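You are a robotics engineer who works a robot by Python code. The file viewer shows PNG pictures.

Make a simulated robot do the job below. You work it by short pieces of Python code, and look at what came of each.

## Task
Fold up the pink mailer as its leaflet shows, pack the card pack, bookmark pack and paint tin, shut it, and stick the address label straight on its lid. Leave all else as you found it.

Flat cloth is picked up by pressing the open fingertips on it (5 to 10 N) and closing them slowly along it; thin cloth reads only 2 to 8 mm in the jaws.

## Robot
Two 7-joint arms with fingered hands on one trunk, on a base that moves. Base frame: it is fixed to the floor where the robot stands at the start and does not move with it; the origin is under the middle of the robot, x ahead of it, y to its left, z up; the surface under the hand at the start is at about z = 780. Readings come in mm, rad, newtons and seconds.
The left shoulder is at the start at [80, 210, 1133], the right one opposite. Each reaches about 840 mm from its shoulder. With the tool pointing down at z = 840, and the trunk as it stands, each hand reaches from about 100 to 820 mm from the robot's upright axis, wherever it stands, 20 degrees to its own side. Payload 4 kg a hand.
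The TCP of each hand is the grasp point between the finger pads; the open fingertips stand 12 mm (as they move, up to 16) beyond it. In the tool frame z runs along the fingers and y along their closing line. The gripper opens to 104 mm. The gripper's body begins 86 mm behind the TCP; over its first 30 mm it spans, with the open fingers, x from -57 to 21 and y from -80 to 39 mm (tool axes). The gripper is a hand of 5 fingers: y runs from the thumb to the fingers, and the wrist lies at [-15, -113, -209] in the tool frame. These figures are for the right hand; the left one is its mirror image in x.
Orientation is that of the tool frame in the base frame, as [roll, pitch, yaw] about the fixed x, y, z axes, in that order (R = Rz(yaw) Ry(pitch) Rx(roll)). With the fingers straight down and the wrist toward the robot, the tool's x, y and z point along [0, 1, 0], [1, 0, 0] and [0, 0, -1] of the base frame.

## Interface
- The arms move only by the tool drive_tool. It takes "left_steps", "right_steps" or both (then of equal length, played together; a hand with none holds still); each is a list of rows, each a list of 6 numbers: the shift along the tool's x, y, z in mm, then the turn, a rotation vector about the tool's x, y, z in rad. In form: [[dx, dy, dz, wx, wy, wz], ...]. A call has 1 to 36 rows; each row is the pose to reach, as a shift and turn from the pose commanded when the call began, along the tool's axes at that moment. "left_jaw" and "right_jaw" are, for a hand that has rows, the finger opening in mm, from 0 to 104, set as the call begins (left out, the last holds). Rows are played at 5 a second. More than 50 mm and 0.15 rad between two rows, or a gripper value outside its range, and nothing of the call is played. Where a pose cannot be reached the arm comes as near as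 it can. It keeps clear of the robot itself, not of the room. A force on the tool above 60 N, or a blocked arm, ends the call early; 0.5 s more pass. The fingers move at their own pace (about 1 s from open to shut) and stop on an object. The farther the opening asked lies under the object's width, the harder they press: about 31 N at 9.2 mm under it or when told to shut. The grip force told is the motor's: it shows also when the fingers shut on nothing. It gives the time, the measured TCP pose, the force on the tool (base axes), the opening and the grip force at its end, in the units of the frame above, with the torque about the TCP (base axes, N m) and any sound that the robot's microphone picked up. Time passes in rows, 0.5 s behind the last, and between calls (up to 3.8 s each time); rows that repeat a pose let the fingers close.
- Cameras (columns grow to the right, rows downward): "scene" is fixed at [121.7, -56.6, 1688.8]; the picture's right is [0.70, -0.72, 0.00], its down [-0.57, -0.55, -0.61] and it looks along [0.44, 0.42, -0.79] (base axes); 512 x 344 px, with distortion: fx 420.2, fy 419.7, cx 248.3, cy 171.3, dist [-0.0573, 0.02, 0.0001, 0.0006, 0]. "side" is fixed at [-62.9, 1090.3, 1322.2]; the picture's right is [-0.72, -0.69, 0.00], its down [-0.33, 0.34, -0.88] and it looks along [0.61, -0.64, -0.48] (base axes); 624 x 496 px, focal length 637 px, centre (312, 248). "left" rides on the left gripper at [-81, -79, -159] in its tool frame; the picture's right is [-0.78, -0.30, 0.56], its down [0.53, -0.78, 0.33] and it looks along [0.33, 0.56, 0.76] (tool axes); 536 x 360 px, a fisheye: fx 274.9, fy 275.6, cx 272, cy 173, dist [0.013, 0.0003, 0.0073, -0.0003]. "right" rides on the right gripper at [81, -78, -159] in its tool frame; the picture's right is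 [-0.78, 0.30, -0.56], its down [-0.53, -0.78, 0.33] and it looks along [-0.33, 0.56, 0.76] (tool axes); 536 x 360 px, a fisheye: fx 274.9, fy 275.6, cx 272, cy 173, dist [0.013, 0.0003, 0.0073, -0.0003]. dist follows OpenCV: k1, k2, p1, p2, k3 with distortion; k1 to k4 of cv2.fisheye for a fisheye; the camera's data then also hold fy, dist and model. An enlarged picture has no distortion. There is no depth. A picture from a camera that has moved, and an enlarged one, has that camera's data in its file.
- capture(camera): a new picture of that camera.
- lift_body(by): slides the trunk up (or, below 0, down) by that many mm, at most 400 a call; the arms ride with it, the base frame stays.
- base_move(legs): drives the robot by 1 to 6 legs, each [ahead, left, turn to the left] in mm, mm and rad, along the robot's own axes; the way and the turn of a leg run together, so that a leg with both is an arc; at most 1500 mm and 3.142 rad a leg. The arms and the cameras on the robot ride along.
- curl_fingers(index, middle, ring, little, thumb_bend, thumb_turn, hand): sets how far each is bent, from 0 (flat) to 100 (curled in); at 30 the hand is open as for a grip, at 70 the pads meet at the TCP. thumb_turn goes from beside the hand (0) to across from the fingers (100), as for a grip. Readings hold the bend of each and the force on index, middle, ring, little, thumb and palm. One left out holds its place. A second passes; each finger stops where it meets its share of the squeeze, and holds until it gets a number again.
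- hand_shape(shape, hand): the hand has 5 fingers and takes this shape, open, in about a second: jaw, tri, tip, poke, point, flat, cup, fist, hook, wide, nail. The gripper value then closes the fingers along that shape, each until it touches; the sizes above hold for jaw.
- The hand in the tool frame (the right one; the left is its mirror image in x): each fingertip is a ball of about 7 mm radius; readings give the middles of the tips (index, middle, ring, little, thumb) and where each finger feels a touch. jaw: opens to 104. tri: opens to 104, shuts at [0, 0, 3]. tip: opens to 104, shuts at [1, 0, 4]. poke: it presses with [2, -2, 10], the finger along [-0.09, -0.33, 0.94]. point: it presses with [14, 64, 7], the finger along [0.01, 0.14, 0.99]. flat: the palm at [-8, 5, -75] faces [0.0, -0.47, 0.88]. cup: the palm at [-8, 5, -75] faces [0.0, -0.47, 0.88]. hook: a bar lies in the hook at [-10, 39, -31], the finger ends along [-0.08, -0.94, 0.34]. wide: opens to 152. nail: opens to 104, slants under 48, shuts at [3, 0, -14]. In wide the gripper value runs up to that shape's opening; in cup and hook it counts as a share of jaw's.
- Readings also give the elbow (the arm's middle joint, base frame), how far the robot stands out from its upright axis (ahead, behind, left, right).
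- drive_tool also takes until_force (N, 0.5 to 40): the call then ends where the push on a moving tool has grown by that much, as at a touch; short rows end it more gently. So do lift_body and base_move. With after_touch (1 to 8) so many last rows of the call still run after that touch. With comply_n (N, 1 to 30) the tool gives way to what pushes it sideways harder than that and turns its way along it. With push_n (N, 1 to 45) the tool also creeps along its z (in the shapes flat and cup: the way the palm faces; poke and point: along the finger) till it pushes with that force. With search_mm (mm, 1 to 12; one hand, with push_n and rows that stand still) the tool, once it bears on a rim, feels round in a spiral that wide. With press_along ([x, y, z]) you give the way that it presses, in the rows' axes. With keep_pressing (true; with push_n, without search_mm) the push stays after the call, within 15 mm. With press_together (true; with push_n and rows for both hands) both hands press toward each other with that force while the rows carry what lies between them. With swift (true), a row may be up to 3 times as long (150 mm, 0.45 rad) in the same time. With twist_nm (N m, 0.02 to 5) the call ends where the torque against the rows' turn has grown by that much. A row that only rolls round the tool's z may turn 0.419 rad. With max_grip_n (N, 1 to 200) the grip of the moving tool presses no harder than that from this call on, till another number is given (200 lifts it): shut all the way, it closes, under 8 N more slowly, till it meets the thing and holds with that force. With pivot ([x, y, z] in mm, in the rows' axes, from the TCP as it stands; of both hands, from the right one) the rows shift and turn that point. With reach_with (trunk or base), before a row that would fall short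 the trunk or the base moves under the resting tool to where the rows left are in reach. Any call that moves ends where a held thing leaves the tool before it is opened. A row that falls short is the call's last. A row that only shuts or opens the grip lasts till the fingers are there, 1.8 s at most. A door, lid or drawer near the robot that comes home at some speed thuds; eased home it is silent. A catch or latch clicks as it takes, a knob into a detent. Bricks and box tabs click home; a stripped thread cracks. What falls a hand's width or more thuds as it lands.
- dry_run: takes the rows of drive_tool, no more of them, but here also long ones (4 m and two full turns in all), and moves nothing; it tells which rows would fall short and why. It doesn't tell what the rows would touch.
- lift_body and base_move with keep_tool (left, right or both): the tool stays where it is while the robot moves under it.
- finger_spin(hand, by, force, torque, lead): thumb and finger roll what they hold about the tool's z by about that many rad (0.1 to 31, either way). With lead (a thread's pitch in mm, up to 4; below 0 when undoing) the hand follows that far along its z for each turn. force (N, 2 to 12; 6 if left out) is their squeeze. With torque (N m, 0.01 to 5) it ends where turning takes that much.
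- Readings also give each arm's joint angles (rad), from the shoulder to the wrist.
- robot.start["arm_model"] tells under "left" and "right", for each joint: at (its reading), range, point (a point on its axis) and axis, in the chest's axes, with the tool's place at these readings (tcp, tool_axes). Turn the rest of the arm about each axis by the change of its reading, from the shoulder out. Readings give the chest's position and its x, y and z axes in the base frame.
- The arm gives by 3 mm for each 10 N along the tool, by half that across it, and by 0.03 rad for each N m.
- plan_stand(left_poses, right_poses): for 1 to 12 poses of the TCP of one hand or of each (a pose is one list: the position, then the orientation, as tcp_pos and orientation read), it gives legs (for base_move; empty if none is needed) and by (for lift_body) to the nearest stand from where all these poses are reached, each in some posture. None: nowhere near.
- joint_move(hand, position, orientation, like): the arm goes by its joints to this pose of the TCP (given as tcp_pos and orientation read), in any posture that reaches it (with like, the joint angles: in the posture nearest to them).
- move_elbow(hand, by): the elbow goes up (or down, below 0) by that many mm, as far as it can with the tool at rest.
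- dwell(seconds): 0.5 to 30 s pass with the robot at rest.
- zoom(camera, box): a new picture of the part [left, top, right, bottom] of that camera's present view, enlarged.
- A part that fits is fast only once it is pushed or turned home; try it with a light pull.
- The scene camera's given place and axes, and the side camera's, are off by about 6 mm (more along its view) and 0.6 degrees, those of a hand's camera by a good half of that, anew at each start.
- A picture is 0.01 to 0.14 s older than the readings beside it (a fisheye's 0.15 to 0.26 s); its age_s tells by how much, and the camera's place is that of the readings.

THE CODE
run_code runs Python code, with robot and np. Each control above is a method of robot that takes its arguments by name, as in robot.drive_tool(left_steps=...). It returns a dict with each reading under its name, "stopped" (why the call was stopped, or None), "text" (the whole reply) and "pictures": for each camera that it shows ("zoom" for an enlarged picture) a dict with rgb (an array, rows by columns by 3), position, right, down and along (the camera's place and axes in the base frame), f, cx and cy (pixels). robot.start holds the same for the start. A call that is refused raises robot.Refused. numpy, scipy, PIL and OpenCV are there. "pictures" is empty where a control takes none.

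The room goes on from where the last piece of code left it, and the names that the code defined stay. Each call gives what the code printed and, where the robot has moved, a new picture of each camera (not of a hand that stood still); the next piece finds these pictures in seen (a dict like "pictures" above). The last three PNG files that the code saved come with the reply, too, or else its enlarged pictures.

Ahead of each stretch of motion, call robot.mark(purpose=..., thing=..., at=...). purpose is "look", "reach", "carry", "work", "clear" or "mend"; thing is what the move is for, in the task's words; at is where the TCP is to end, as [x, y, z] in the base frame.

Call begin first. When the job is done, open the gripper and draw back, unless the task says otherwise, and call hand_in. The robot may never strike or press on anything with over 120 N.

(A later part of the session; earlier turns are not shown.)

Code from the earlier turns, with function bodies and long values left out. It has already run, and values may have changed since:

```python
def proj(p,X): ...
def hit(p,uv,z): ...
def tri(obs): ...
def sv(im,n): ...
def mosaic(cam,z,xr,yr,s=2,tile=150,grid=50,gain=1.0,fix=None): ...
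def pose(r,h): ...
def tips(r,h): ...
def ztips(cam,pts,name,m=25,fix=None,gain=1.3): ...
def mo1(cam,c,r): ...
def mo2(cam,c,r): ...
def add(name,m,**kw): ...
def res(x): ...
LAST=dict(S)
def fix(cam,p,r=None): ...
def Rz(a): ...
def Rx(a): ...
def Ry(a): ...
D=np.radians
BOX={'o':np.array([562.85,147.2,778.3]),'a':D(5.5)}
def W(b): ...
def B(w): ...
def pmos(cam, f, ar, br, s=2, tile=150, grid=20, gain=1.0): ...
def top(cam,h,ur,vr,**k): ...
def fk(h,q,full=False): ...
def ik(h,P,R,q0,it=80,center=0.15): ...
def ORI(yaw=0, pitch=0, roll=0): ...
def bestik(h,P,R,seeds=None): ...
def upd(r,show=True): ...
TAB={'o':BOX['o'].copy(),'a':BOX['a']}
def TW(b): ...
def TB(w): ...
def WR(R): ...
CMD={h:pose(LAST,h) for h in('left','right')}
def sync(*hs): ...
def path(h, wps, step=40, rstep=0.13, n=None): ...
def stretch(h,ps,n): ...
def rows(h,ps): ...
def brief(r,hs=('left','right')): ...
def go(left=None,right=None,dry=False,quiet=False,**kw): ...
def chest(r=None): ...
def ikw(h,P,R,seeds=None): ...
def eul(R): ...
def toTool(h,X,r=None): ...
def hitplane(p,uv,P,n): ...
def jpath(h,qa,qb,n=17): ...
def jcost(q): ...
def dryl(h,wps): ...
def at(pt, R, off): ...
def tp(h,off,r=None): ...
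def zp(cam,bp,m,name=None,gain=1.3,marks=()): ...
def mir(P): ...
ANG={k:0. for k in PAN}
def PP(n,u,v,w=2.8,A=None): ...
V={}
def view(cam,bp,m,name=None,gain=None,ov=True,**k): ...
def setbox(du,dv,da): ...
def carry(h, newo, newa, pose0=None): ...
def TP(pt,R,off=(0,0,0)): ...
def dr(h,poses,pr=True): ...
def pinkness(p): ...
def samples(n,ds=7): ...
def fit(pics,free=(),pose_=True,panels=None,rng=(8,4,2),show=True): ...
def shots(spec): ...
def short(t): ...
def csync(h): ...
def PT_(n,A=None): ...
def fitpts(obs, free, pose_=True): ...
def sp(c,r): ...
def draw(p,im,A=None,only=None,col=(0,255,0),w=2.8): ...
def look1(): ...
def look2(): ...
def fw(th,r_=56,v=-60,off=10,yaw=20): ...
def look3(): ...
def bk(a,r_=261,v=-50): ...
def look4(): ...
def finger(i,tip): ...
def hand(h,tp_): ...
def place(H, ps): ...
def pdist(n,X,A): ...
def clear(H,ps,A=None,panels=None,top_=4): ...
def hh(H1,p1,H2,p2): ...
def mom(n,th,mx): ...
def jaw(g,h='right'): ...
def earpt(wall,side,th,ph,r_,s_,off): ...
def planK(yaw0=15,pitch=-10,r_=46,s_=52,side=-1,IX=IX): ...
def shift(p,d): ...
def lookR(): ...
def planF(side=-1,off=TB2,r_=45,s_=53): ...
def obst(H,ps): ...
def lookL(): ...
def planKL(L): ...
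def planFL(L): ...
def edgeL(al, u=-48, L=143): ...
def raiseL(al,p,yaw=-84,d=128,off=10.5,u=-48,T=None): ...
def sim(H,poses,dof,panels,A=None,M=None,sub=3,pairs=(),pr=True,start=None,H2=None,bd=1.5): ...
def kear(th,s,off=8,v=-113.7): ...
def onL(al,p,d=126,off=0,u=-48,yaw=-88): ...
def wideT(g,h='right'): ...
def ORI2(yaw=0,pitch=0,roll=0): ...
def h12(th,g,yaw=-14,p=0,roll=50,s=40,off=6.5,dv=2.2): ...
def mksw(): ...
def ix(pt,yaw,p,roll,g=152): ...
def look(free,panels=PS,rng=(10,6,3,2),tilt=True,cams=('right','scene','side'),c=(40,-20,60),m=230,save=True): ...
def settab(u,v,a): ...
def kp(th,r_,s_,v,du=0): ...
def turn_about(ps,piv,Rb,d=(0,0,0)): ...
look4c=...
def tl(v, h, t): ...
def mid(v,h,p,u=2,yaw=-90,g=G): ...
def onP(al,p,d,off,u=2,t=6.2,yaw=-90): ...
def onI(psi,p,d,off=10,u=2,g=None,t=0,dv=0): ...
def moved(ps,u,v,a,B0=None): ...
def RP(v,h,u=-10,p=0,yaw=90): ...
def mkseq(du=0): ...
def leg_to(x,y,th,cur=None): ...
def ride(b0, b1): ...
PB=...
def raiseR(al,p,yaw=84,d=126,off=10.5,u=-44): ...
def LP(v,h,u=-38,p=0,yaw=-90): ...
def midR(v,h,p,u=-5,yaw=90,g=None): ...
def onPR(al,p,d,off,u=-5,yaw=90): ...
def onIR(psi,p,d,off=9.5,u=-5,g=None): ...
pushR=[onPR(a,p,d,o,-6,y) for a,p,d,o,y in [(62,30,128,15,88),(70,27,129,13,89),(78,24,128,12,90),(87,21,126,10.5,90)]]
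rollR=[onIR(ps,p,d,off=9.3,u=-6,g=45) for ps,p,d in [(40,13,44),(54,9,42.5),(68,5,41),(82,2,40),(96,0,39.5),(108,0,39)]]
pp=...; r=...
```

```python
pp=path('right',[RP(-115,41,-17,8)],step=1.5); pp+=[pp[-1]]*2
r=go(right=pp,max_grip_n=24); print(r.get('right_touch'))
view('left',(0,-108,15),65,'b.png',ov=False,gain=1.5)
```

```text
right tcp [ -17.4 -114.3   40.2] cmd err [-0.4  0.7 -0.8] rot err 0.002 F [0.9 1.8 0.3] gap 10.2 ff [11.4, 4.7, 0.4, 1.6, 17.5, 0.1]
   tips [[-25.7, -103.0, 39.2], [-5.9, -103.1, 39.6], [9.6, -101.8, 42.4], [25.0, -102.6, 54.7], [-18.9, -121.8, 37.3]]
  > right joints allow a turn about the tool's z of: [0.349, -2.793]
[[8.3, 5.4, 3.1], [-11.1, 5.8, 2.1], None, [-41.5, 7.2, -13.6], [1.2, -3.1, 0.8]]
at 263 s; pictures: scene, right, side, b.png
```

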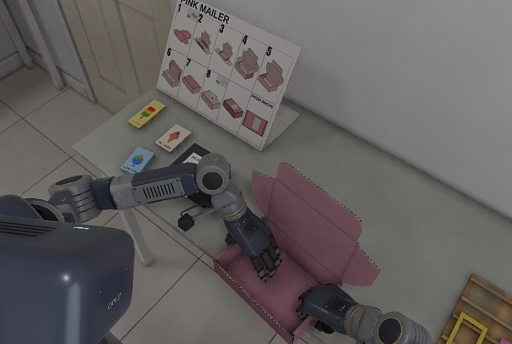

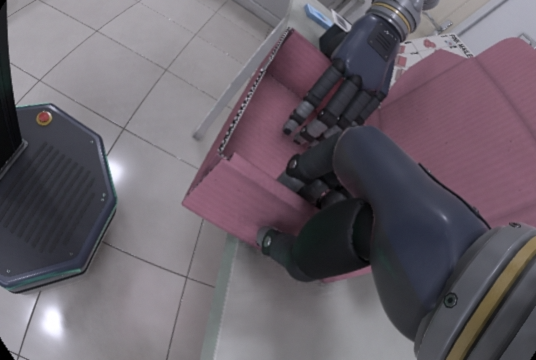

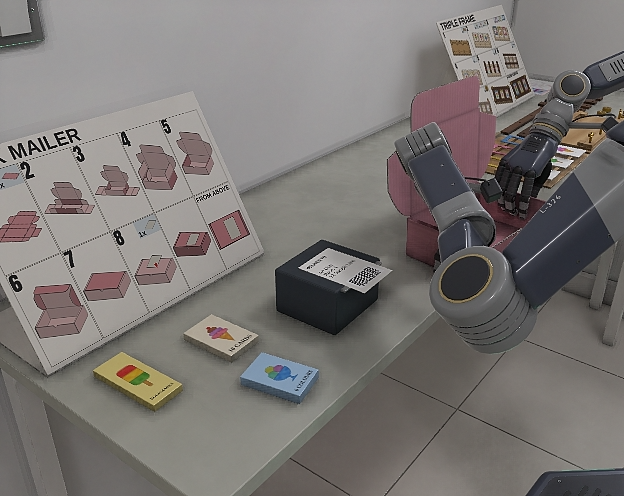

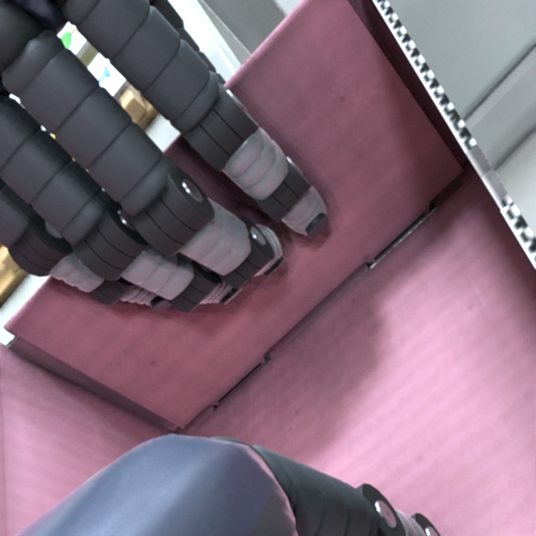

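```python
pp=path('right',[RP(-114.5,38,-17,0)],step=1.5,rstep=0.06)
r=go(right=pp)
pp=[RP(-114.5,37,-17,0)]+[RP(-114.5,36.5,-17,0)]*2
r=go(right=pp,max_grip_n=4.5); print(r.get('right_touch'))
view('left',(0,-108,10),60,'b.png',ov=False,gain=1.6)
```

```text
right tcp [ -17.9 -113.9   39.9] cmd err [-0.9  0.6  1.9] rot err 0.003 F [-0.3 -1.6  4.3] gap 8.4 ff [11.1, 4.7, 1.3, 0.4, 18.7, 0.0]
   tips [[-23.1, -104.0, 37.0], [-6.4, -102.9, 37.8], [8.5, -103.1, 41.1], [24.2, -103.1, 52.6], [-17.5, -123.4, 38.0]]
  > right joints allow a turn about the tool's z of: [0.175, -2.793]
right tcp [ -17.5 -113.8   38.1] cmd err [-0.5  0.7  1.6] rot err 0.003 F [-0.6 -0.4  5.2] gap 7.7 ff [3.3, 0.9, 0.1, 0.0, 4.9, 0.1]
   tips [[-23.1, -103.5, 33.8], [-6.3, -103.1, 34.8], [10.0, -103.4, 38.3], [24.6, -100.9, 49.9], [-18.9, -123.9, 34.5]]
  > right joints allow a turn about the tool's z of: [0.175, -2.793]
[[7.4, 4.8, 3.8], [-10.6, 4.7, 3.2], None, None, [1.1, -4.9, 3.0]]
at 268 s; pictures: scene, right, side, b.png
```

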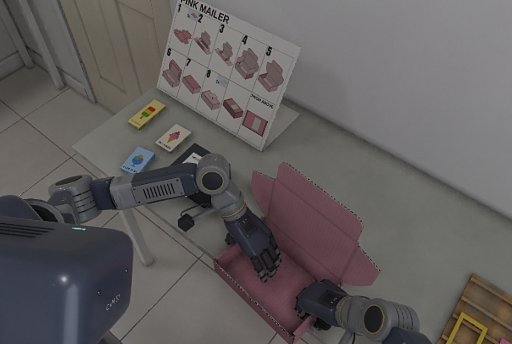

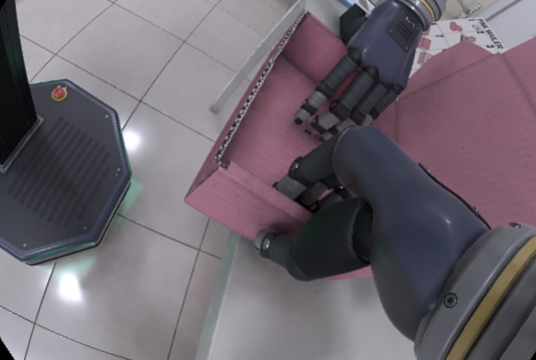

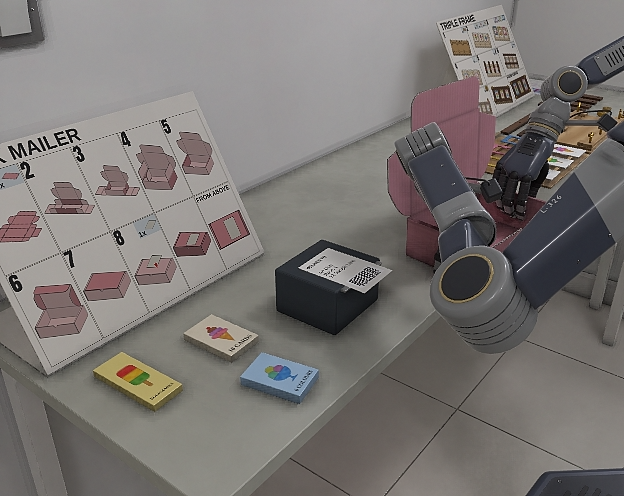

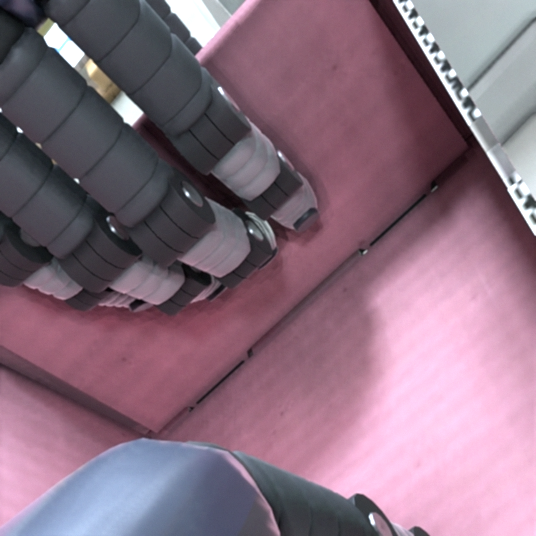

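```python
r=go(right=[CMD['right']]*3,max_grip_n=1.5); print(r.get('right_touch'),r['right_grasp_force'])
view('left',(40,-110,4),26,'a.png',ov=False,gain=1.8); view('left',(-40,-110,4),26,'b.png',ov=False,gain=1.8)
```

```text
right tcp [ -16.5 -113.8   36.7] cmd err [0.5 0.7 0.2] rot err 0.003 F [-0.4  0.3  1.8] gap 8.5 ff [0.9, 0.0, 0.5, 0.0, 1.3, 0.0]
   tips [[-22.8, -102.7, 33.2], [-5.9, -100.7, 33.7], [11.0, -103.3, 36.9], [25.6, -100.9, 48.5], [-16.1, -124.4, 33.3]]
  > right joints allow a turn about the tool's z of: [0.175, -2.793]
[[6.2, 5.1, 3.6], None, [-26.4, 5.0, 0.1], None, [0.1, -3.4, 3.1]] 1.5
at 272 s; pictures: scene, side, a.png, b.png
```

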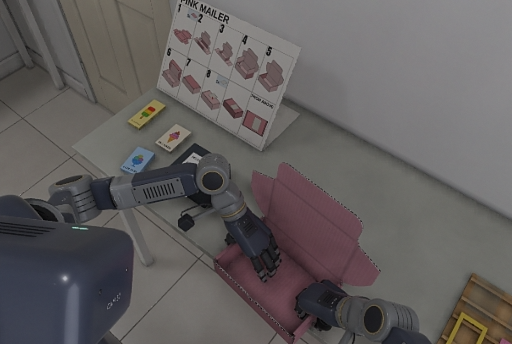

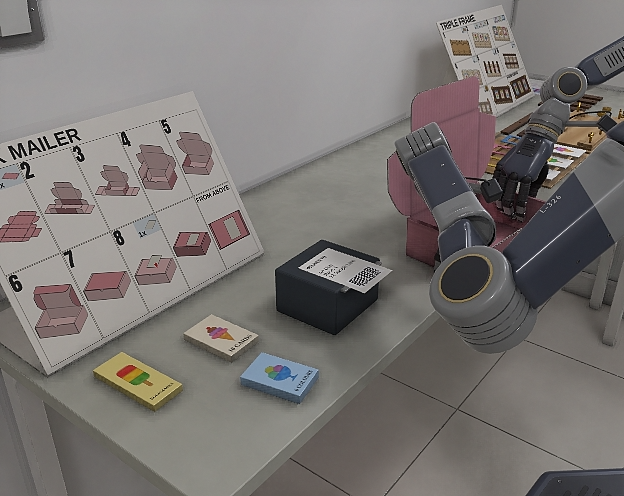

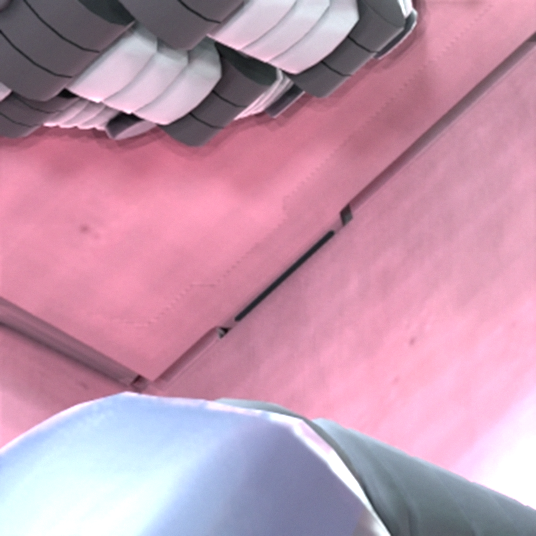

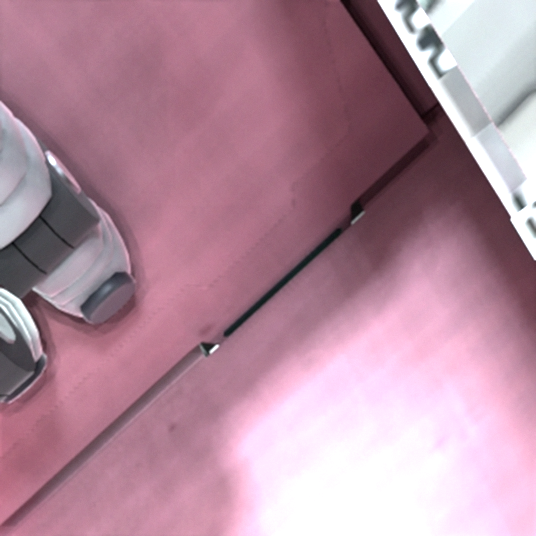

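```python
pp=path('right',[RP(-114,45,-17),RP(-115,88,-12),RP(-130.5,91,-5)],step=22)
r=go(right=pp,right_jaw=24,max_grip_n=200)
robot.mark(purpose='work',thing='right inner wall of the pink mailer',at=W((-5,-130.5,82)).round().tolist())
r=go(right=path('right',[RP(-130.5,77,-5)],step=3),until_force=14); print(r.get('right_touch'))
view('left',(40,-110,4),26,'a.png',ov=False,gain=1.8); view('left',(0,-110,45),70,'b.png',ov=False,gain=1.5)
```

```text
right tcp [  -6.6 -129.9   91.3] cmd err [-1.6  0.6  0.3] rot err 0.003 F [-0.6  0.1  0.6] gap 24.5 ff [0.1, 0.0, 0.0, 0.0, 0.1, 0.0]
   tips [[-12.7, -109.2, 87.4], [4.3, -111.1, 86.6], [20.1, -110.9, 91.3], [35.1, -108.8, 103.4], [-6.4, -150.0, 88.3]]
  > right joints allow a turn about the tool's z of: [0.0, -2.793]
STOPPED: stopped in row 5 (right hand): the force on the tool changed by as much as was asked; the commanded pose now lies on the row's line, as far along as the tool got
right tcp [  -4.5 -127.3   83.7] cmd err [0.5 3.2 6.7] rot err 0.012 F [-0.3 -0.2  4.8] gap 24.4 ff [0.1, 6.3, 0.0, 0.0, 0.0, 0.0]
   tips [[-10.3, -108.7, 79.7], [6.3, -109.8, 80.5], [22.3, -108.3, 83.9], [37.3, -106.3, 95.9], [-4.2, -147.3, 80.6]]
  > right joints allow a turn about the tool's z of: [0.0, -2.793]
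  > heard: click, click
  > stopped in row 5 (right hand): the force on the tool changed by as much as was asked; the commanded pose now lies on the row's line, as far along as the tool got
[None, [-7.4, 16.1, 11.0], None, None, None]
at 277 s; pictures: scene, right, side, a.png, b.png
```

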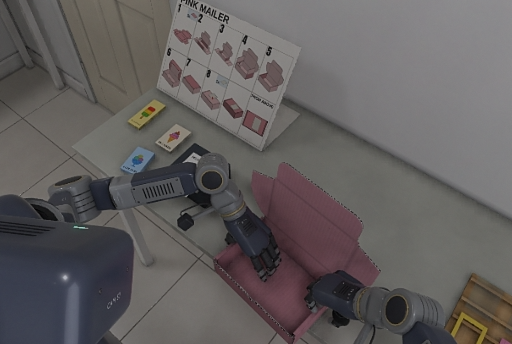

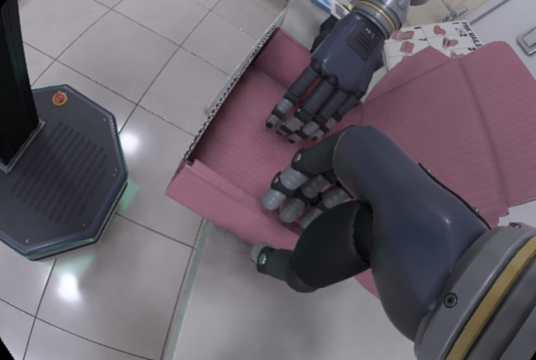

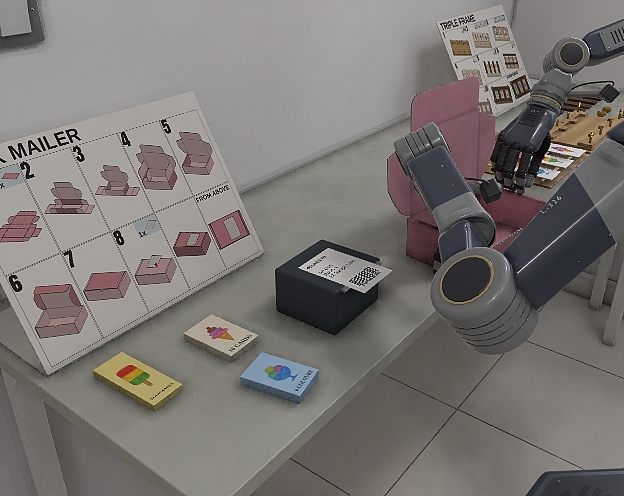

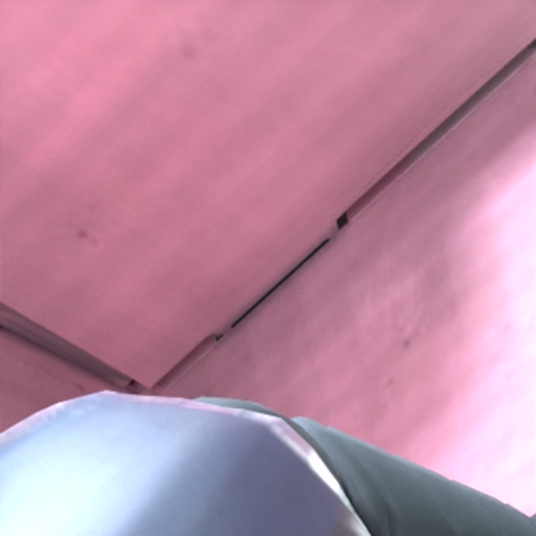

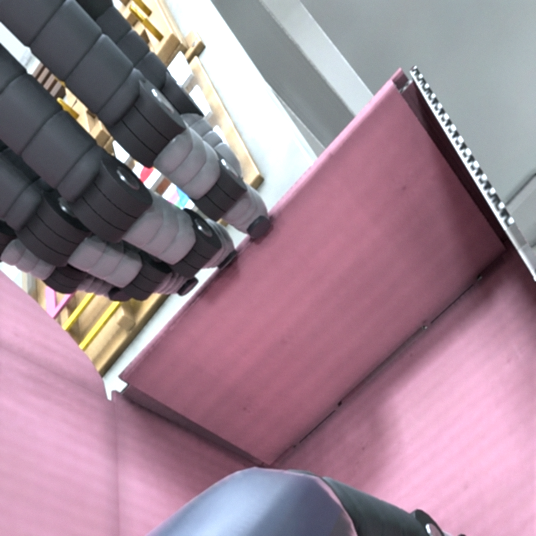

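```python
view('right',(0,109,10),75,'a.png',ov=False,gain=1.7)
p=robot.zoom(camera='side',box=[0,230,140,345])['pictures']['zoom']; sv(np.clip(p['rgb']*1.4,0,255).astype(np.uint8),'b.png')
p=robot.zoom(camera='side',box=[125,190,265,305])['pictures']['zoom']; sv(np.clip(p['rgb']*1.4,0,255).astype(np.uint8),'c.png')
```

```text
at 280 s; pictures: a.png, b.png, c.png
```

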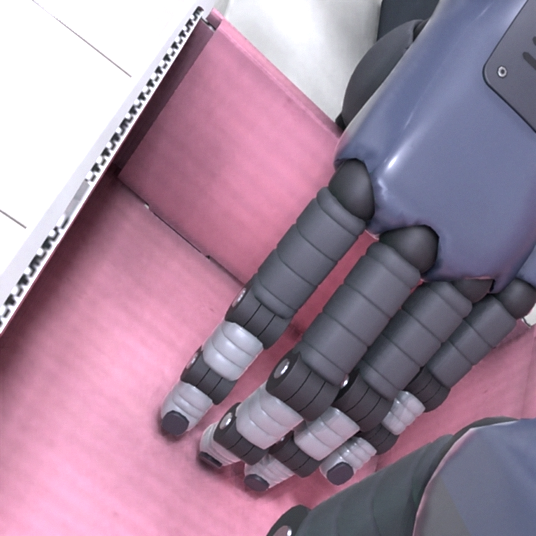

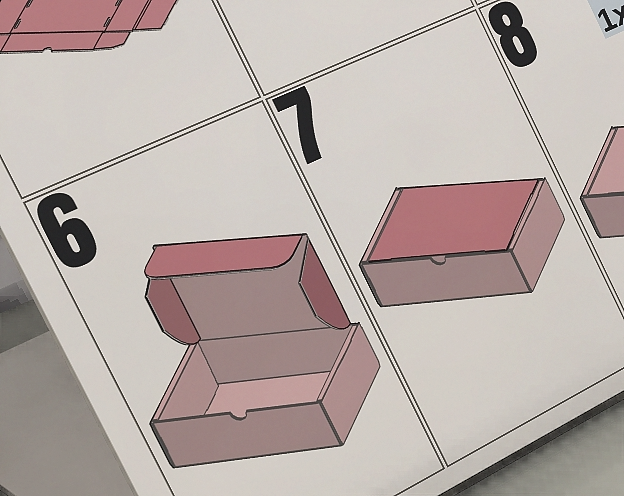

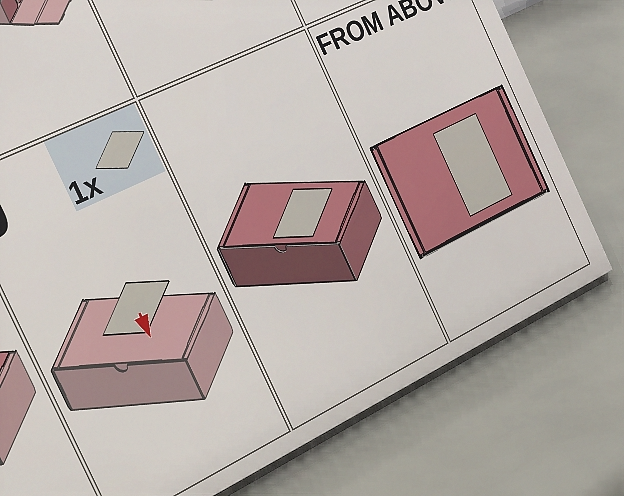

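```python
csync('left'); csync('right'); ANG.update(oR=90,sR=88,iR=92,sL=88,iL=92,eKR=90,eFR=90); 
pl_=path('left',[LP(92,26,-8,-2),LP(106,38,-14,0),LP(116,48,-18,0),LP(116,48,-18,0)],step=30); pl_+=[pl_[-1]]*2
pr_=[RP(-127,92,-8),RP(-115,91,-14),RP(-114.5,76,-18),RP(-114.5,58,-18),RP(-114.5,48,-18)]
robot.mark(purpose='reach',thing='pink mailer',at=pr_[-1][0].round().tolist())
r=go(left=pl_,right=pr_,left_jaw=26,right_jaw=26)
look4c(['F','K'],rng=(8,4,2),panels=['F','K','lid','tuck','dL','dR','oR','oL'],c=(0,0,60),show=('scene',)); brief(LAST)
```

```text
left cmd - measured [ 0.4 -0.8 -1.2] [ 0.51 -0.02  0.08]
right cmd - measured [-0.4 -2.8 -1.1] [ 0.67 -0.01 -0.2 ]
left tcp [-18.7 115.   48.3] cmd err [-0.7 -1.   0.3] rot err 0.005 F [-0.6  0.1  0.6] gap 38.4 ff [0.2, 0.0, 0.1, 0.0, 0.0, 0.0]
   tips [[-24.9, 96.5, 44.4], [-8.9, 95.1, 43.4], [8.8, 94.3, 47.6], [23.6, 91.8, 59.8], [-19.3, 151.5, 45.1]]
right tcp [ -17.8 -115.8   47.4] cmd err [ 0.2 -1.3 -0.6] rot err 0.004 F [ 0.5 -0.7 -0.3] gap 22.7 ff [0.0, 0.0, 0.0, 0.1, 0.1, 0.0]
   tips [[-23.6, -97.3, 43.2], [-6.2, -95.9, 42.6], [8.8, -95.6, 47.1], [23.7, -93.9, 59.8], [-16.6, -136.5, 43.4]]
  > left joints allow a turn about the tool's z of: [2.618, -2.094]
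  > right joints allow a turn about the tool's z of: [0.175, -2.793]
box in TAB [-140.9   20. ] -6.81 deg {'F': np.float64(86.7), 'K': np.float64(84.6)} inliers 296 of 444
left tcp [-18.6 114.8  48.3] cmd err [-0.7 -1.   0.3] rot err 0.005 F [-0.6  0.1  0.6] gap 38.4 ff [0.2, 0.0, 0.1, 0.0, 0.0, 0.0]
   tips [[-24.7, 96.2, 44.4], [-8.7, 94.8, 43.4], [9.1, 94.1, 47.6], [23.9, 91.8, 59.8], [-19.3, 151.3, 45.1]]
right tcp [ -16.4 -116.1   47.4] cmd err [ 0.2 -1.3 -0.6] rot err 0.004 F [ 0.5 -0.7 -0.3] gap 22.7 ff [0.0, 0.0, 0.0, 0.1, 0.1, 0.0]
   tips [[-22.3, -97.6, 43.2], [-4.9, -96.1, 42.6], [10.1, -95.7, 47.1], [24.9, -93.9, 59.8], [-15.1, -136.8, 43.4]]
  > left joints allow a turn about the tool's z of: [2.618, -2.094]
  > right joints allow a turn about the tool's z of: [0.175, -2.793]
at 284 s; pictures: scene, right, left, side, a.png
```

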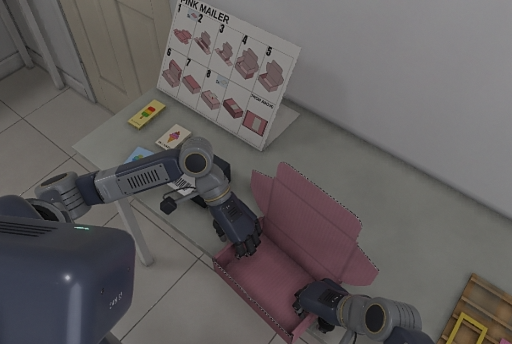

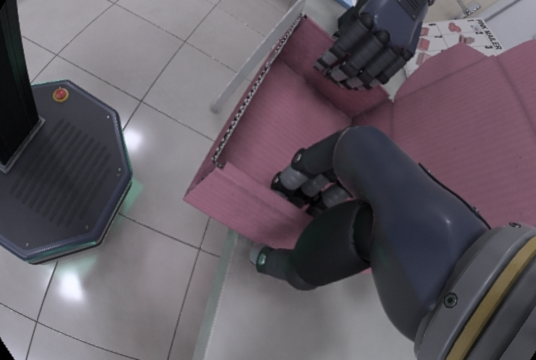

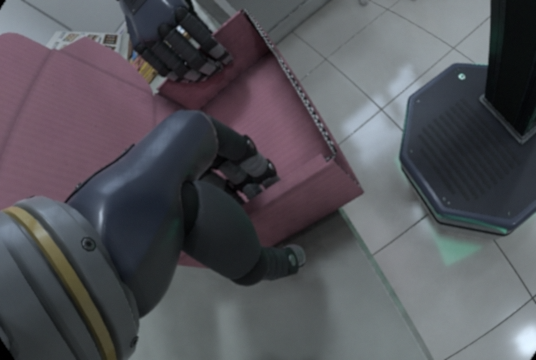

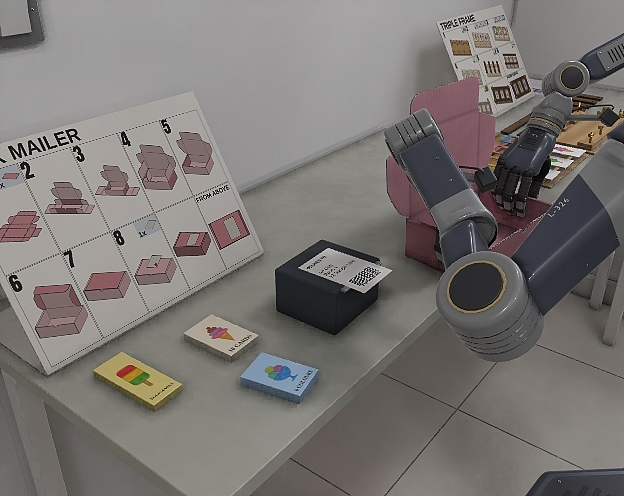

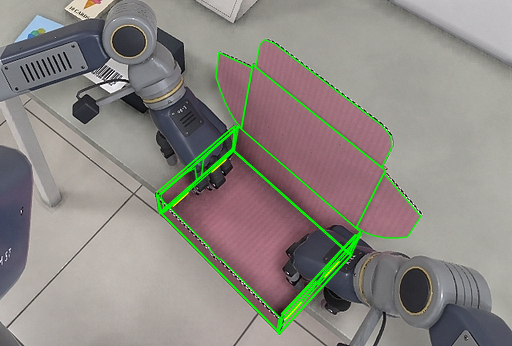

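```python
BOX0=dict(BOX); tgt=(-80,40,0)
L0,R0_=LP(115,48,-18),RP(-114.5,48,-18)
def slide(ps,n=6):
    a0=np.degrees(BOX0['a']-TAB['a']); o=TB(BOX0['o'])
    return [moved(ps,o[0]+(tgt[0]-o[0])*t,o[1]+(tgt[1]-o[1])*t,a0+(tgt[2]-a0)*t) for t in np.arange(1,n+1)/n]
robot.mark(purpose='carry',thing='pink mailer',at=slide(L0)[-1][0].round().tolist())
r=go(left=[L0]*3,right=[R0_]*3,left_jaw=0,right_jaw=0,max_grip_n=9)
if min(r['left_grasp_force'],r['right_grasp_force'])>4 and max(r['left_finger_gap'],r['right_finger_gap'])<16:
    r=go(left=slide(shift(L0,(0,0,0.7))),right=slide(shift(R0_,(0,0,0.7))))
    settab(*tgt)
    look4c(['F','K'],rng=(8,4,2),panels=['F','K','lid','tuck','dL','dR','oR','oL'],c=(0,0,60),show=('scene',)); brief(LAST)
```

```text
left tcp [-17.6 113.4  47.6] cmd err [ 0.4 -1.6 -0.4] rot err 0.007 F [ 0.6 -2.4 -0.2] gap 14.7 ff [2.4, 1.1, 1.2, 1.1, 3.9, 0.1]
   tips [[-23.2, 102.8, 44.4], [-6.1, 102.5, 44.7], [10.5, 102.5, 47.2], [25.6, 102.3, 59.7], [-18.4, 124.7, 46.7]]
right tcp [ -18.1 -114.1   47.6] cmd err [-0.1  0.4 -0.4] rot err 0.005 F [ 0.7  1.3 -0.2] gap 11.6 ff [1.2, 0.5, 1.6, 1.1, 2.9, 0.0]
   tips [[-24.0, -100.3, 44.9], [-7.4, -99.9, 44.1], [10.2, -101.7, 46.5], [25.4, -102.1, 59.0], [-17.8, -121.6, 45.4]]
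  > left joints allow a turn about the tool's z of: [2.618, -2.094]
  > right joints allow a turn about the tool's z of: [0.175, -2.793]
left tcp [ 26.2 139.4  48.8] cmd err [-0.5  0.3  0.1] rot err 0.007 F [ 0.5 -1.1 -0.1] gap 12.4 ff [3.2, 1.7, 0.9, 0.9, 4.9, 0.0]
   tips [[21.7, 128.2, 45.6], [38.7, 129.8, 46.1], [55.2, 131.6, 48.6], [69.9, 133.9, 62.0], [24.1, 150.5, 47.7]]
right tcp [ 54.1 -87.   48.6] cmd err [ 0.3  1.8 -0.1] rot err 0.004 F [-0.1  2.2 -0.3] gap 11.1 ff [2.4, 1.7, 2.1, 1.7, 6.0, 0.0]
   tips [[46.3, -75.1, 46.0], [63.2, -73.2, 45.1], [79.5, -70.8, 48.7], [95.9, -70.1, 60.0], [55.0, -93.7, 46.9]]
  > left joints allow a turn about the tool's z of: [2.443, -2.094]
  > right joints allow a turn about the tool's z of: [0.524, -2.269]
box in TAB [-79.6  41.4] -0.50 deg {'F': np.float64(86.8), 'K': np.float64(84.5)} inliers 325 of 482
left tcp [-19.8 113.8  48.8] cmd err [-0.4  0.3  0.1] rot err 0.007 F [ 0.4 -1.1 -0.1] gap 12.4 ff [3.2, 1.7, 0.9, 0.9, 4.9, 0.0]
   tips [[-25.5, 103.1, 45.6], [-8.4, 102.9, 46.1], [8.2, 102.9, 48.6], [23.0, 103.5, 62.0], [-20.7, 125.1, 47.7]]
right tcp [ -16.9 -114.3   48.6] cmd err [ 0.5  1.7 -0.1] rot err 0.004 F [ 0.2  2.2 -0.3] gap 11.1 ff [2.4, 1.7, 2.1, 1.7, 6.0, 0.0]
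   tips [[-23.4, -101.6, 46.0], [-6.4, -101.6, 45.1], [10.0, -101.0, 48.7], [26.5, -102.1, 60.0], [-16.8, -121.0, 46.9]]
  > left joints allow a turn about the tool's z of: [2.443, -2.094]
  > right joints allow a turn about the tool's z of: [0.524, -2.269]
at 287 s; pictures: scene, right, left, side, a.png
```

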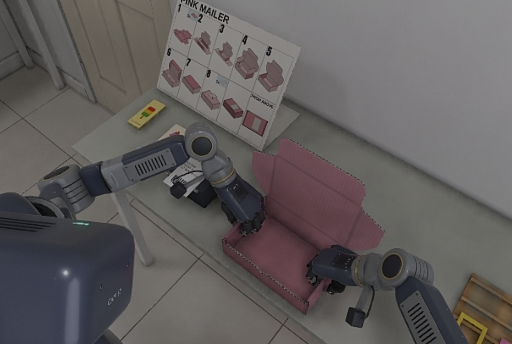

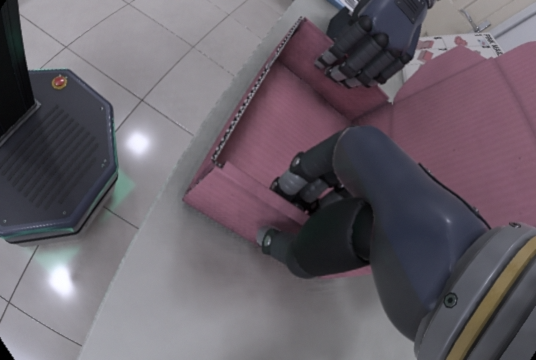

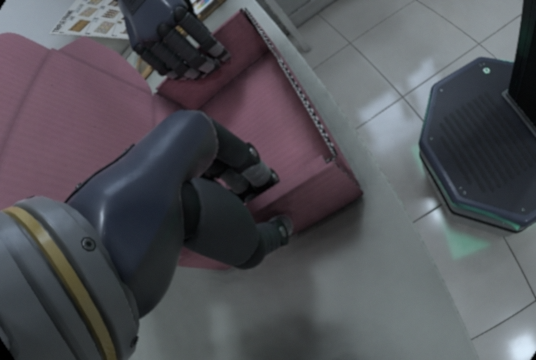

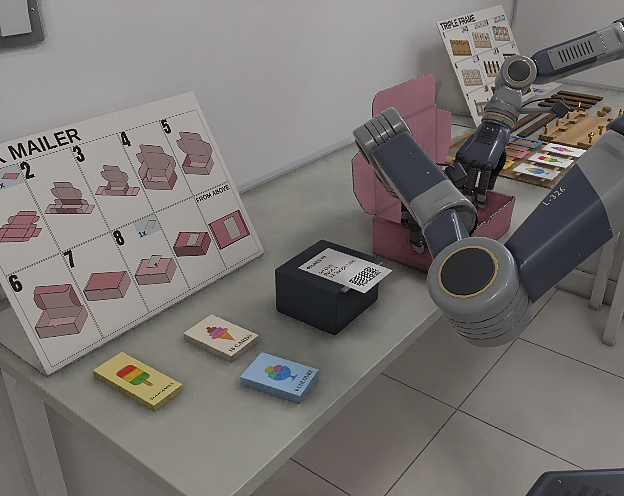

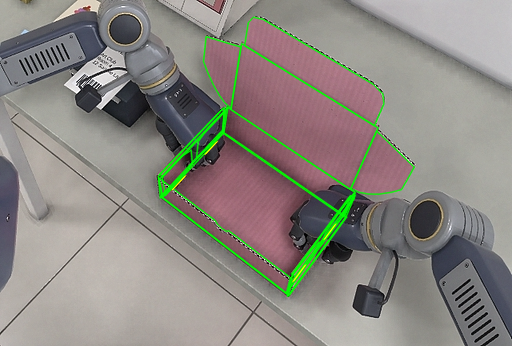

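```python
def TPo(u,v,h,R): return (TW((u,v,h)),Rz(TAB['a'])@R)
def emu(h,poses,st):  # dry run as if the base stood at TAB (u,v,heading)
    b=LAST['robot x, y, heading']; o=TW((st[0],st[1],0)); da=b[2]-(TAB['a']+D(st[2]))
    f=lambda p:(np.r_[b[:2],0]+Rz(da)@(p[0]-np.r_[o[:2],0]),Rz(da)@p[1])
    return dr(h,[f(p) for p in poses],pr=False)
ITEM={'card':(25,503,2.0,58,89,11.5),'book':(47.3,634.5,3.4,47,108,10.6),'tin':(-97.8,517.6,12.6,56,84,13.5)}
def BP(u,v,h,R): return (W((u,v,h)),WR(R))
Lseq=[BP(-18,115,140,ORI(-90))]
for k in ('card','book','tin'):
    u,v,a,w,l,t=ITEM[k]; Lseq+=[TPo(u-8,v,110,ORI(-90+a)),TPo(u-8,v,12,ORI(-90+a)),TPo(u-30,v-20,130,ORI(-90+a)),BP(-10,0,130,ORI(-90)),BP(-10,0,16,ORI(-90)),BP(-10,0,130,ORI(-90))]
Rf=[BP(-17,-115,130,ORI(90)),BP(60,-220,170,ORI2(45,0,30)),BP(158,-160,135,ORI2(0,0,58)),BP(92,-115,135,ORI2(0,0,58)),BP(130,-55,135,ORI2(0,0,58)),BP(88,-55,135,ORI2(0,0,58))]
Lf=[BP(-10,0,130,ORI(-90)),BP(60,220,170,ORI2(-45,0,-30)),BP(158,160,135,ORI2(0,0,-58)),BP(92,115,135,ORI2(0,0,-58)),BP(130,55,135,ORI2(0,0,-58)),BP(88,55,135,ORI2(0,0,-58))]
Rt=[BP(-17,-115,130,ORI(90)),BP(0,-60,250,ORI(45)),BP(100,0,300,ORI(0,0)),BP(100,0,262,ORI(0,0)),BP(60,0,250,ORI(0,40)),BP(40,0,205,ORI(0,80)),BP(20,0,230,ORI(0,30)),BP(-60,0,130,ORI(0,30)),BP(-50,0,80,ORI(0,10))]
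for st in [(-520,230,0),(-540,200,0),(-500,260,-8)]:
    print(st)
    for nm,h,s in [('pack','left',Lseq),('Rflap','right',Rf),('Lflap','left',Lf),('tuck','right',Rt)]: print('  ',nm,emu(h,s,st)[:230])
```

```text
(-520, 230, 0)
Traceback (most recent call last):
  File "code158", line 16, in <module>
    for nm,h,s in [('pack','left',Lseq),('Rflap','right',Rf),('Lflap','left',Lf),('tuck','right',Rt)]: print('  ',nm,emu(h,s,st)[:230])
                                                                                                                     ~~~^^^^^^^^
  File "code158", line 5, in emu
    return dr(h,[f(p) for p in poses],pr=False)
  File "code31", line 5, in dr
    r=robot.dry_run(**{h+'_steps':rows(h,poses)}); t=r['text'].split('\n')[0]
Refused: row 17 goes too far
at 287 s; pictures: scene, side
```

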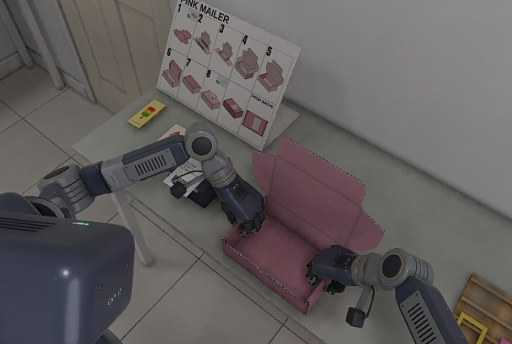

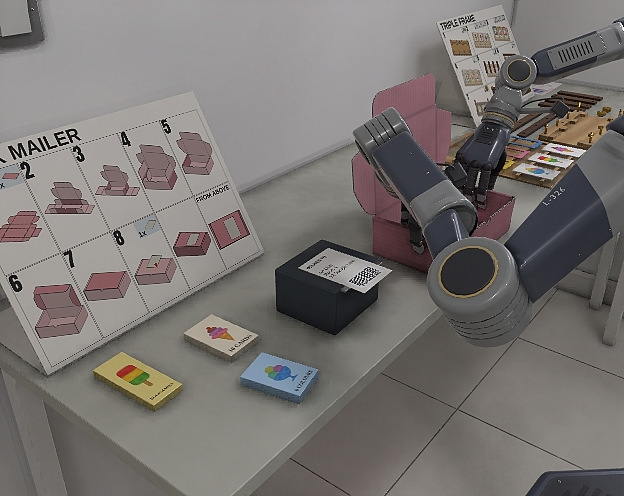

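```python
def packseq(k):
    u,v,a,w,l,t=ITEM[k]; return [BP(-18,115,140,ORI(-90)),TPo(u-8,v,110,ORI(-90+a)),TPo(u-8,v,12,ORI(-90+a)),TPo(u-30,v-20,130,ORI(-90+a)),BP(-10,0,130,ORI(-90)),BP(-10,0,16,ORI(-90))]
for st in [(-520,230,0),(-480,280,0),(-480,300,-10)]:
    print(st)
    for nm,h,s in [(k,'left',packseq(k)) for k in ITEM]+[('Rflap','right',Rf),('Lflap','left',Lf),('tuck','right',Rt)]:
        t=emu(h,s,st); print('  ',nm,t[:5] if t.startswith('every') else t[t.find('row'):][:170])
```

```text
(-520, 230, 0)
   card row 5, 6 (row 5: the arm would meet the other arm; short by 106.0 mm and 0.017 rad; the last pose is in reach with the trunk moved by -350.0 mm; with reach_with the robot
   book row 5, 6 (row 5: the arm would meet the other arm; short by 106.0 mm and 0.017 rad; the last pose is in reach with the trunk moved by -350.0 mm; with reach_with the robot
   tin row 5, 6 (row 5: the arm would meet the other arm; short by 96.0 mm and 0.052 rad; the last pose is in reach with the trunk moved by -350.0 mm; with reach_with the robot 
   Rflap every
   Lflap row 1, 2 (row 1: the arm would meet the other arm; short by 92.0 mm and 0.017 rad; another posture of the arm reaches the last pose; with reach_with the robot looks for a
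   tuck row 8, 9 (row 8: the arm would meet the robot's body; short by 68.0 mm and 0.0 rad; another posture of the arm reaches the last pose; with reach_with the robot looks for 
(-480, 280, 0)
   card row 5, 6 (row 5: the arm would meet the other arm; short by 146.0 mm and 0.017 rad; another posture of the arm reaches the last pose; with reach_with the robot looks for 
   book row 5, 6 (row 5: the arm would meet the other arm; short by 144.0 mm and 0.017 rad; another posture of the arm reaches the last pose; with reach_with the robot looks for 
   tin row 5 (row 5: the arm would meet the other arm; short by 20.0 mm and 0.017 rad; another posture of the arm reaches the last pose; with reach_with the robot looks for a pl
   Rflap every
   Lflap row 1, 2, 6 (row 1: the arm would meet the other arm; short by 123.0 mm and 0.017 rad; another posture of the arm reaches the last pose; with reach_with the robot looks f
   tuck row 7, 8, 9 (row 7: the arm would meet the robot's body; short by 11.0 mm and 0.332 rad; another posture of the arm reaches the last pose; with reach_with the robot looks
(-480, 300, -10)
   card row 5, 6 (row 5: the arm would meet the other arm; short by 95.0 mm and 0.0 rad; the last pose is in reach with the trunk moved by -300.0 mm; with reach_with the robot lo
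   book row 5, 6 (row 5: the arm would meet the other arm; short by 94.0 mm and 0.0 rad; the last pose is in reach with the trunk moved by -300.0 mm; with reach_with the robot lo
   tin row 5, 6 (row 5: the arm would meet the other arm; short by 82.0 mm and 0.035 rad; the last pose is in reach with the trunk moved by -300.0 mm; with reach_with the robot 
   Rflap every
   Lflap row 1, 2 (row 1: the arm would meet the other arm; short by 87.0 mm and 0.035 rad; another posture of the arm reaches the last pose; with reach_with the robot looks for a
   tuck row 8 (row 8: the arm would meet the robot's body; short by 37.0 mm and 0.0 rad; another posture of the arm reaches the last pose; with reach_with the robot looks for a p
at 287 s; pictures: scene, side
```

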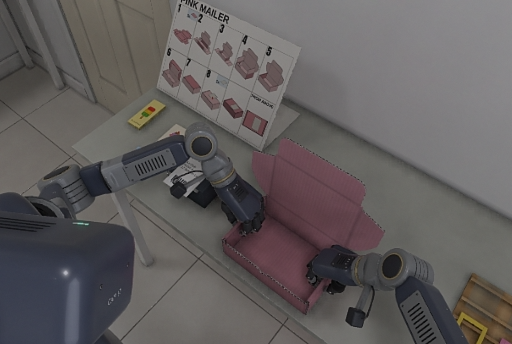

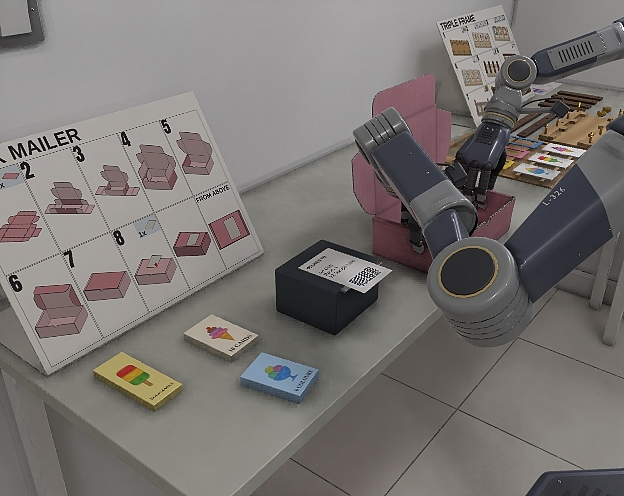

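```python
pl_=[CMD['left']]+path('left',[LP(115,95,-20),LP(160,135,-10)],step=32)
pr_=[CMD['right']]+path('right',[RP(-114.5,95,-20),BP(-15,-190,140,ORI(70,0,8))],step=32)
robot.mark(purpose='clear',thing='pink mailer',at=pl_[-1][0].round().tolist())
r=go(left=pl_,right=pr_,left_jaw=30,right_jaw=30,max_grip_n=200)
st=(-525,215,0); o=TW((st[0],st[1],0)); b0=list(LAST['robot x, y, heading'])
leg=leg_to(o[0],o[1],TAB['a']+D(st[2])); print(leg)
u,v,a,w,l,t=ITEM['card']
robot.mark(purpose='reach',thing='card pack',at=TW((u-8,v,12)).round().tolist())
r=upd(robot.base_move(legs=[leg],keep_tool='right')); print(r['robot x, y, heading'],r['stopped'])
csync('left'); csync('right'); brief(LAST)
```

```text
left tcp [ -9.3 160.3 136.5] cmd err [0.7 0.3 1.5] rot err 0.006 F [-1.   0.3 -0.4] gap 32.3 ff [0.1, 0.0, 0.1, 0.0, 0.1, 0.1]
   tips [[-15.8, 138.8, 133.0], [2.3, 138.6, 133.6], [18.9, 138.3, 136.3], [32.1, 136.4, 148.6], [-9.8, 183.2, 133.5]]
right tcp [ -13.3 -190.9  140.8] cmd err [ 1.7 -0.9  0.8] rot err 0.001 F [-0.4  0.1  0.3] gap 30.2 ff [0.1, 0.1, 0.0, 0.0, 0.0, 0.0]
   tips [[-12.4, -169.4, 138.3], [4.0, -173.9, 136.5], [19.5, -179.0, 136.0], [36.3, -183.2, 147.7], [-21.4, -211.5, 138.2]]
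  > left joints allow a turn about the tool's z of: [2.269, -3.491]
  > right joints allow a turn about the tool's z of: [0.0, -2.269]
[18.8, 183.7, 0.072]
[20.1, 311.4, 0.096] None
left cmd - measured [-0.2  0.5 -0. ] [0.03 0.16 0.01]
right cmd - measured [-1.4 -1.6  0.8] [-0.11 -0.04 -0.06]
left tcp [  0.7 376.2 135.7] cmd err [ 0.2 -0.5  0. ] rot err 0.003 F [ 0.3  0.8 -0.4] gap 32.3 ff [0.1, 0.1, 0.0, 0.0, 0.0, 0.0]
   tips [[-4.1, 354.3, 132.2], [13.9, 355.4, 132.8], [30.5, 356.2, 135.4], [43.8, 355.3, 147.6], [-1.4, 399.0, 132.7]]
right tcp [ -12.7 -188.1  139. ] cmd err [ 1.4  1.6 -0.8] rot err 0.002 F [0.5 0.7 0. ] gap 30.2 ff [0.0, 0.0, 0.1, 0.0, 0.0, 0.0]
   tips [[-12.0, -166.6, 136.5], [4.5, -171.1, 134.7], [20.0, -176.1, 134.3], [36.8, -180.2, 146.0], [-20.8, -208.8, 136.4]]
at 294 s; pictures: scene, right, left, side
```

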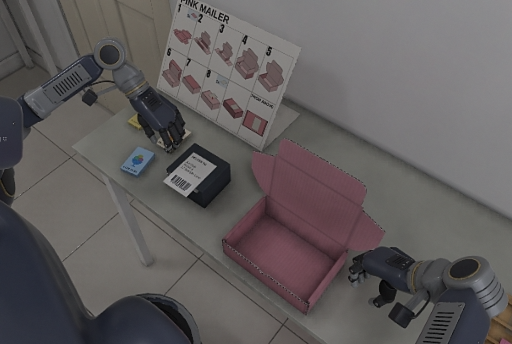

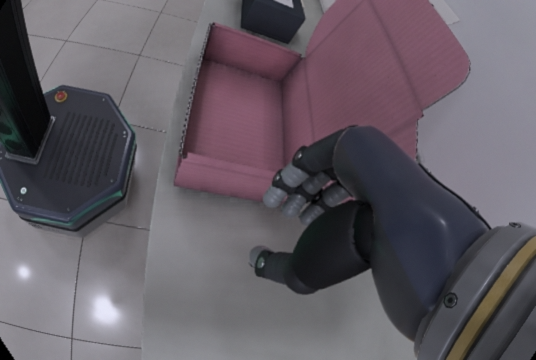

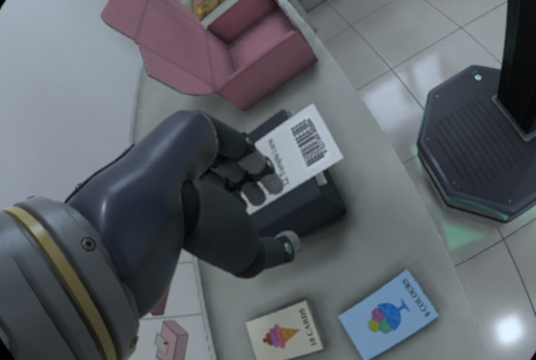

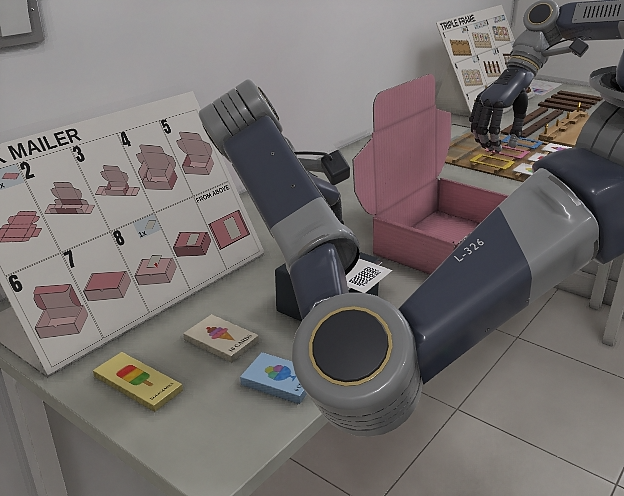

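```python
from PIL import Image, ImageDraw
def rect(k):
    u,v,a,w,l,t=ITEM[k]; return np.array([TW(np.array([u,v,t])+Rz(D(a))@np.array([x*l/2,y*w/2,0])) for x,y in[(1,1),(1,-1),(-1,-1),(-1,1)]])
LAB=np.array([TW((u,v,76)) for u,v in[(-14,376.7),(-11.4,300.1),(-126.1,296.2),(-128.8,372.9)]])
def ovl(cam,wp,m,polys,name,gain=1.2):
    p=zp(cam,B(wp),m,None,gain); im=Image.fromarray(p['im'].copy()); d=ImageDraw.Draw(im)
    for P in polys:
        q=proj(p,np.r_[P,P[:1]]); d.line([tuple(x) for x in q],fill=(0,255,0),width=1)
    sv(np.array(im),name); return p
PZ={}
PZ['items']=ovl('left',TW((-35,510,10)),120,[rect(k) for k in ITEM],'a.png')
PZ['lab']=ovl('left',TW((-80,336,76)),85,[LAB],'b.png',1.0)
PZ['side']=ovl('side',TW((20,570,10)),130,[rect(k) for k in ITEM],'c.png')
```

```text
at 294 s; pictures: a.png, b.png, c.png
```

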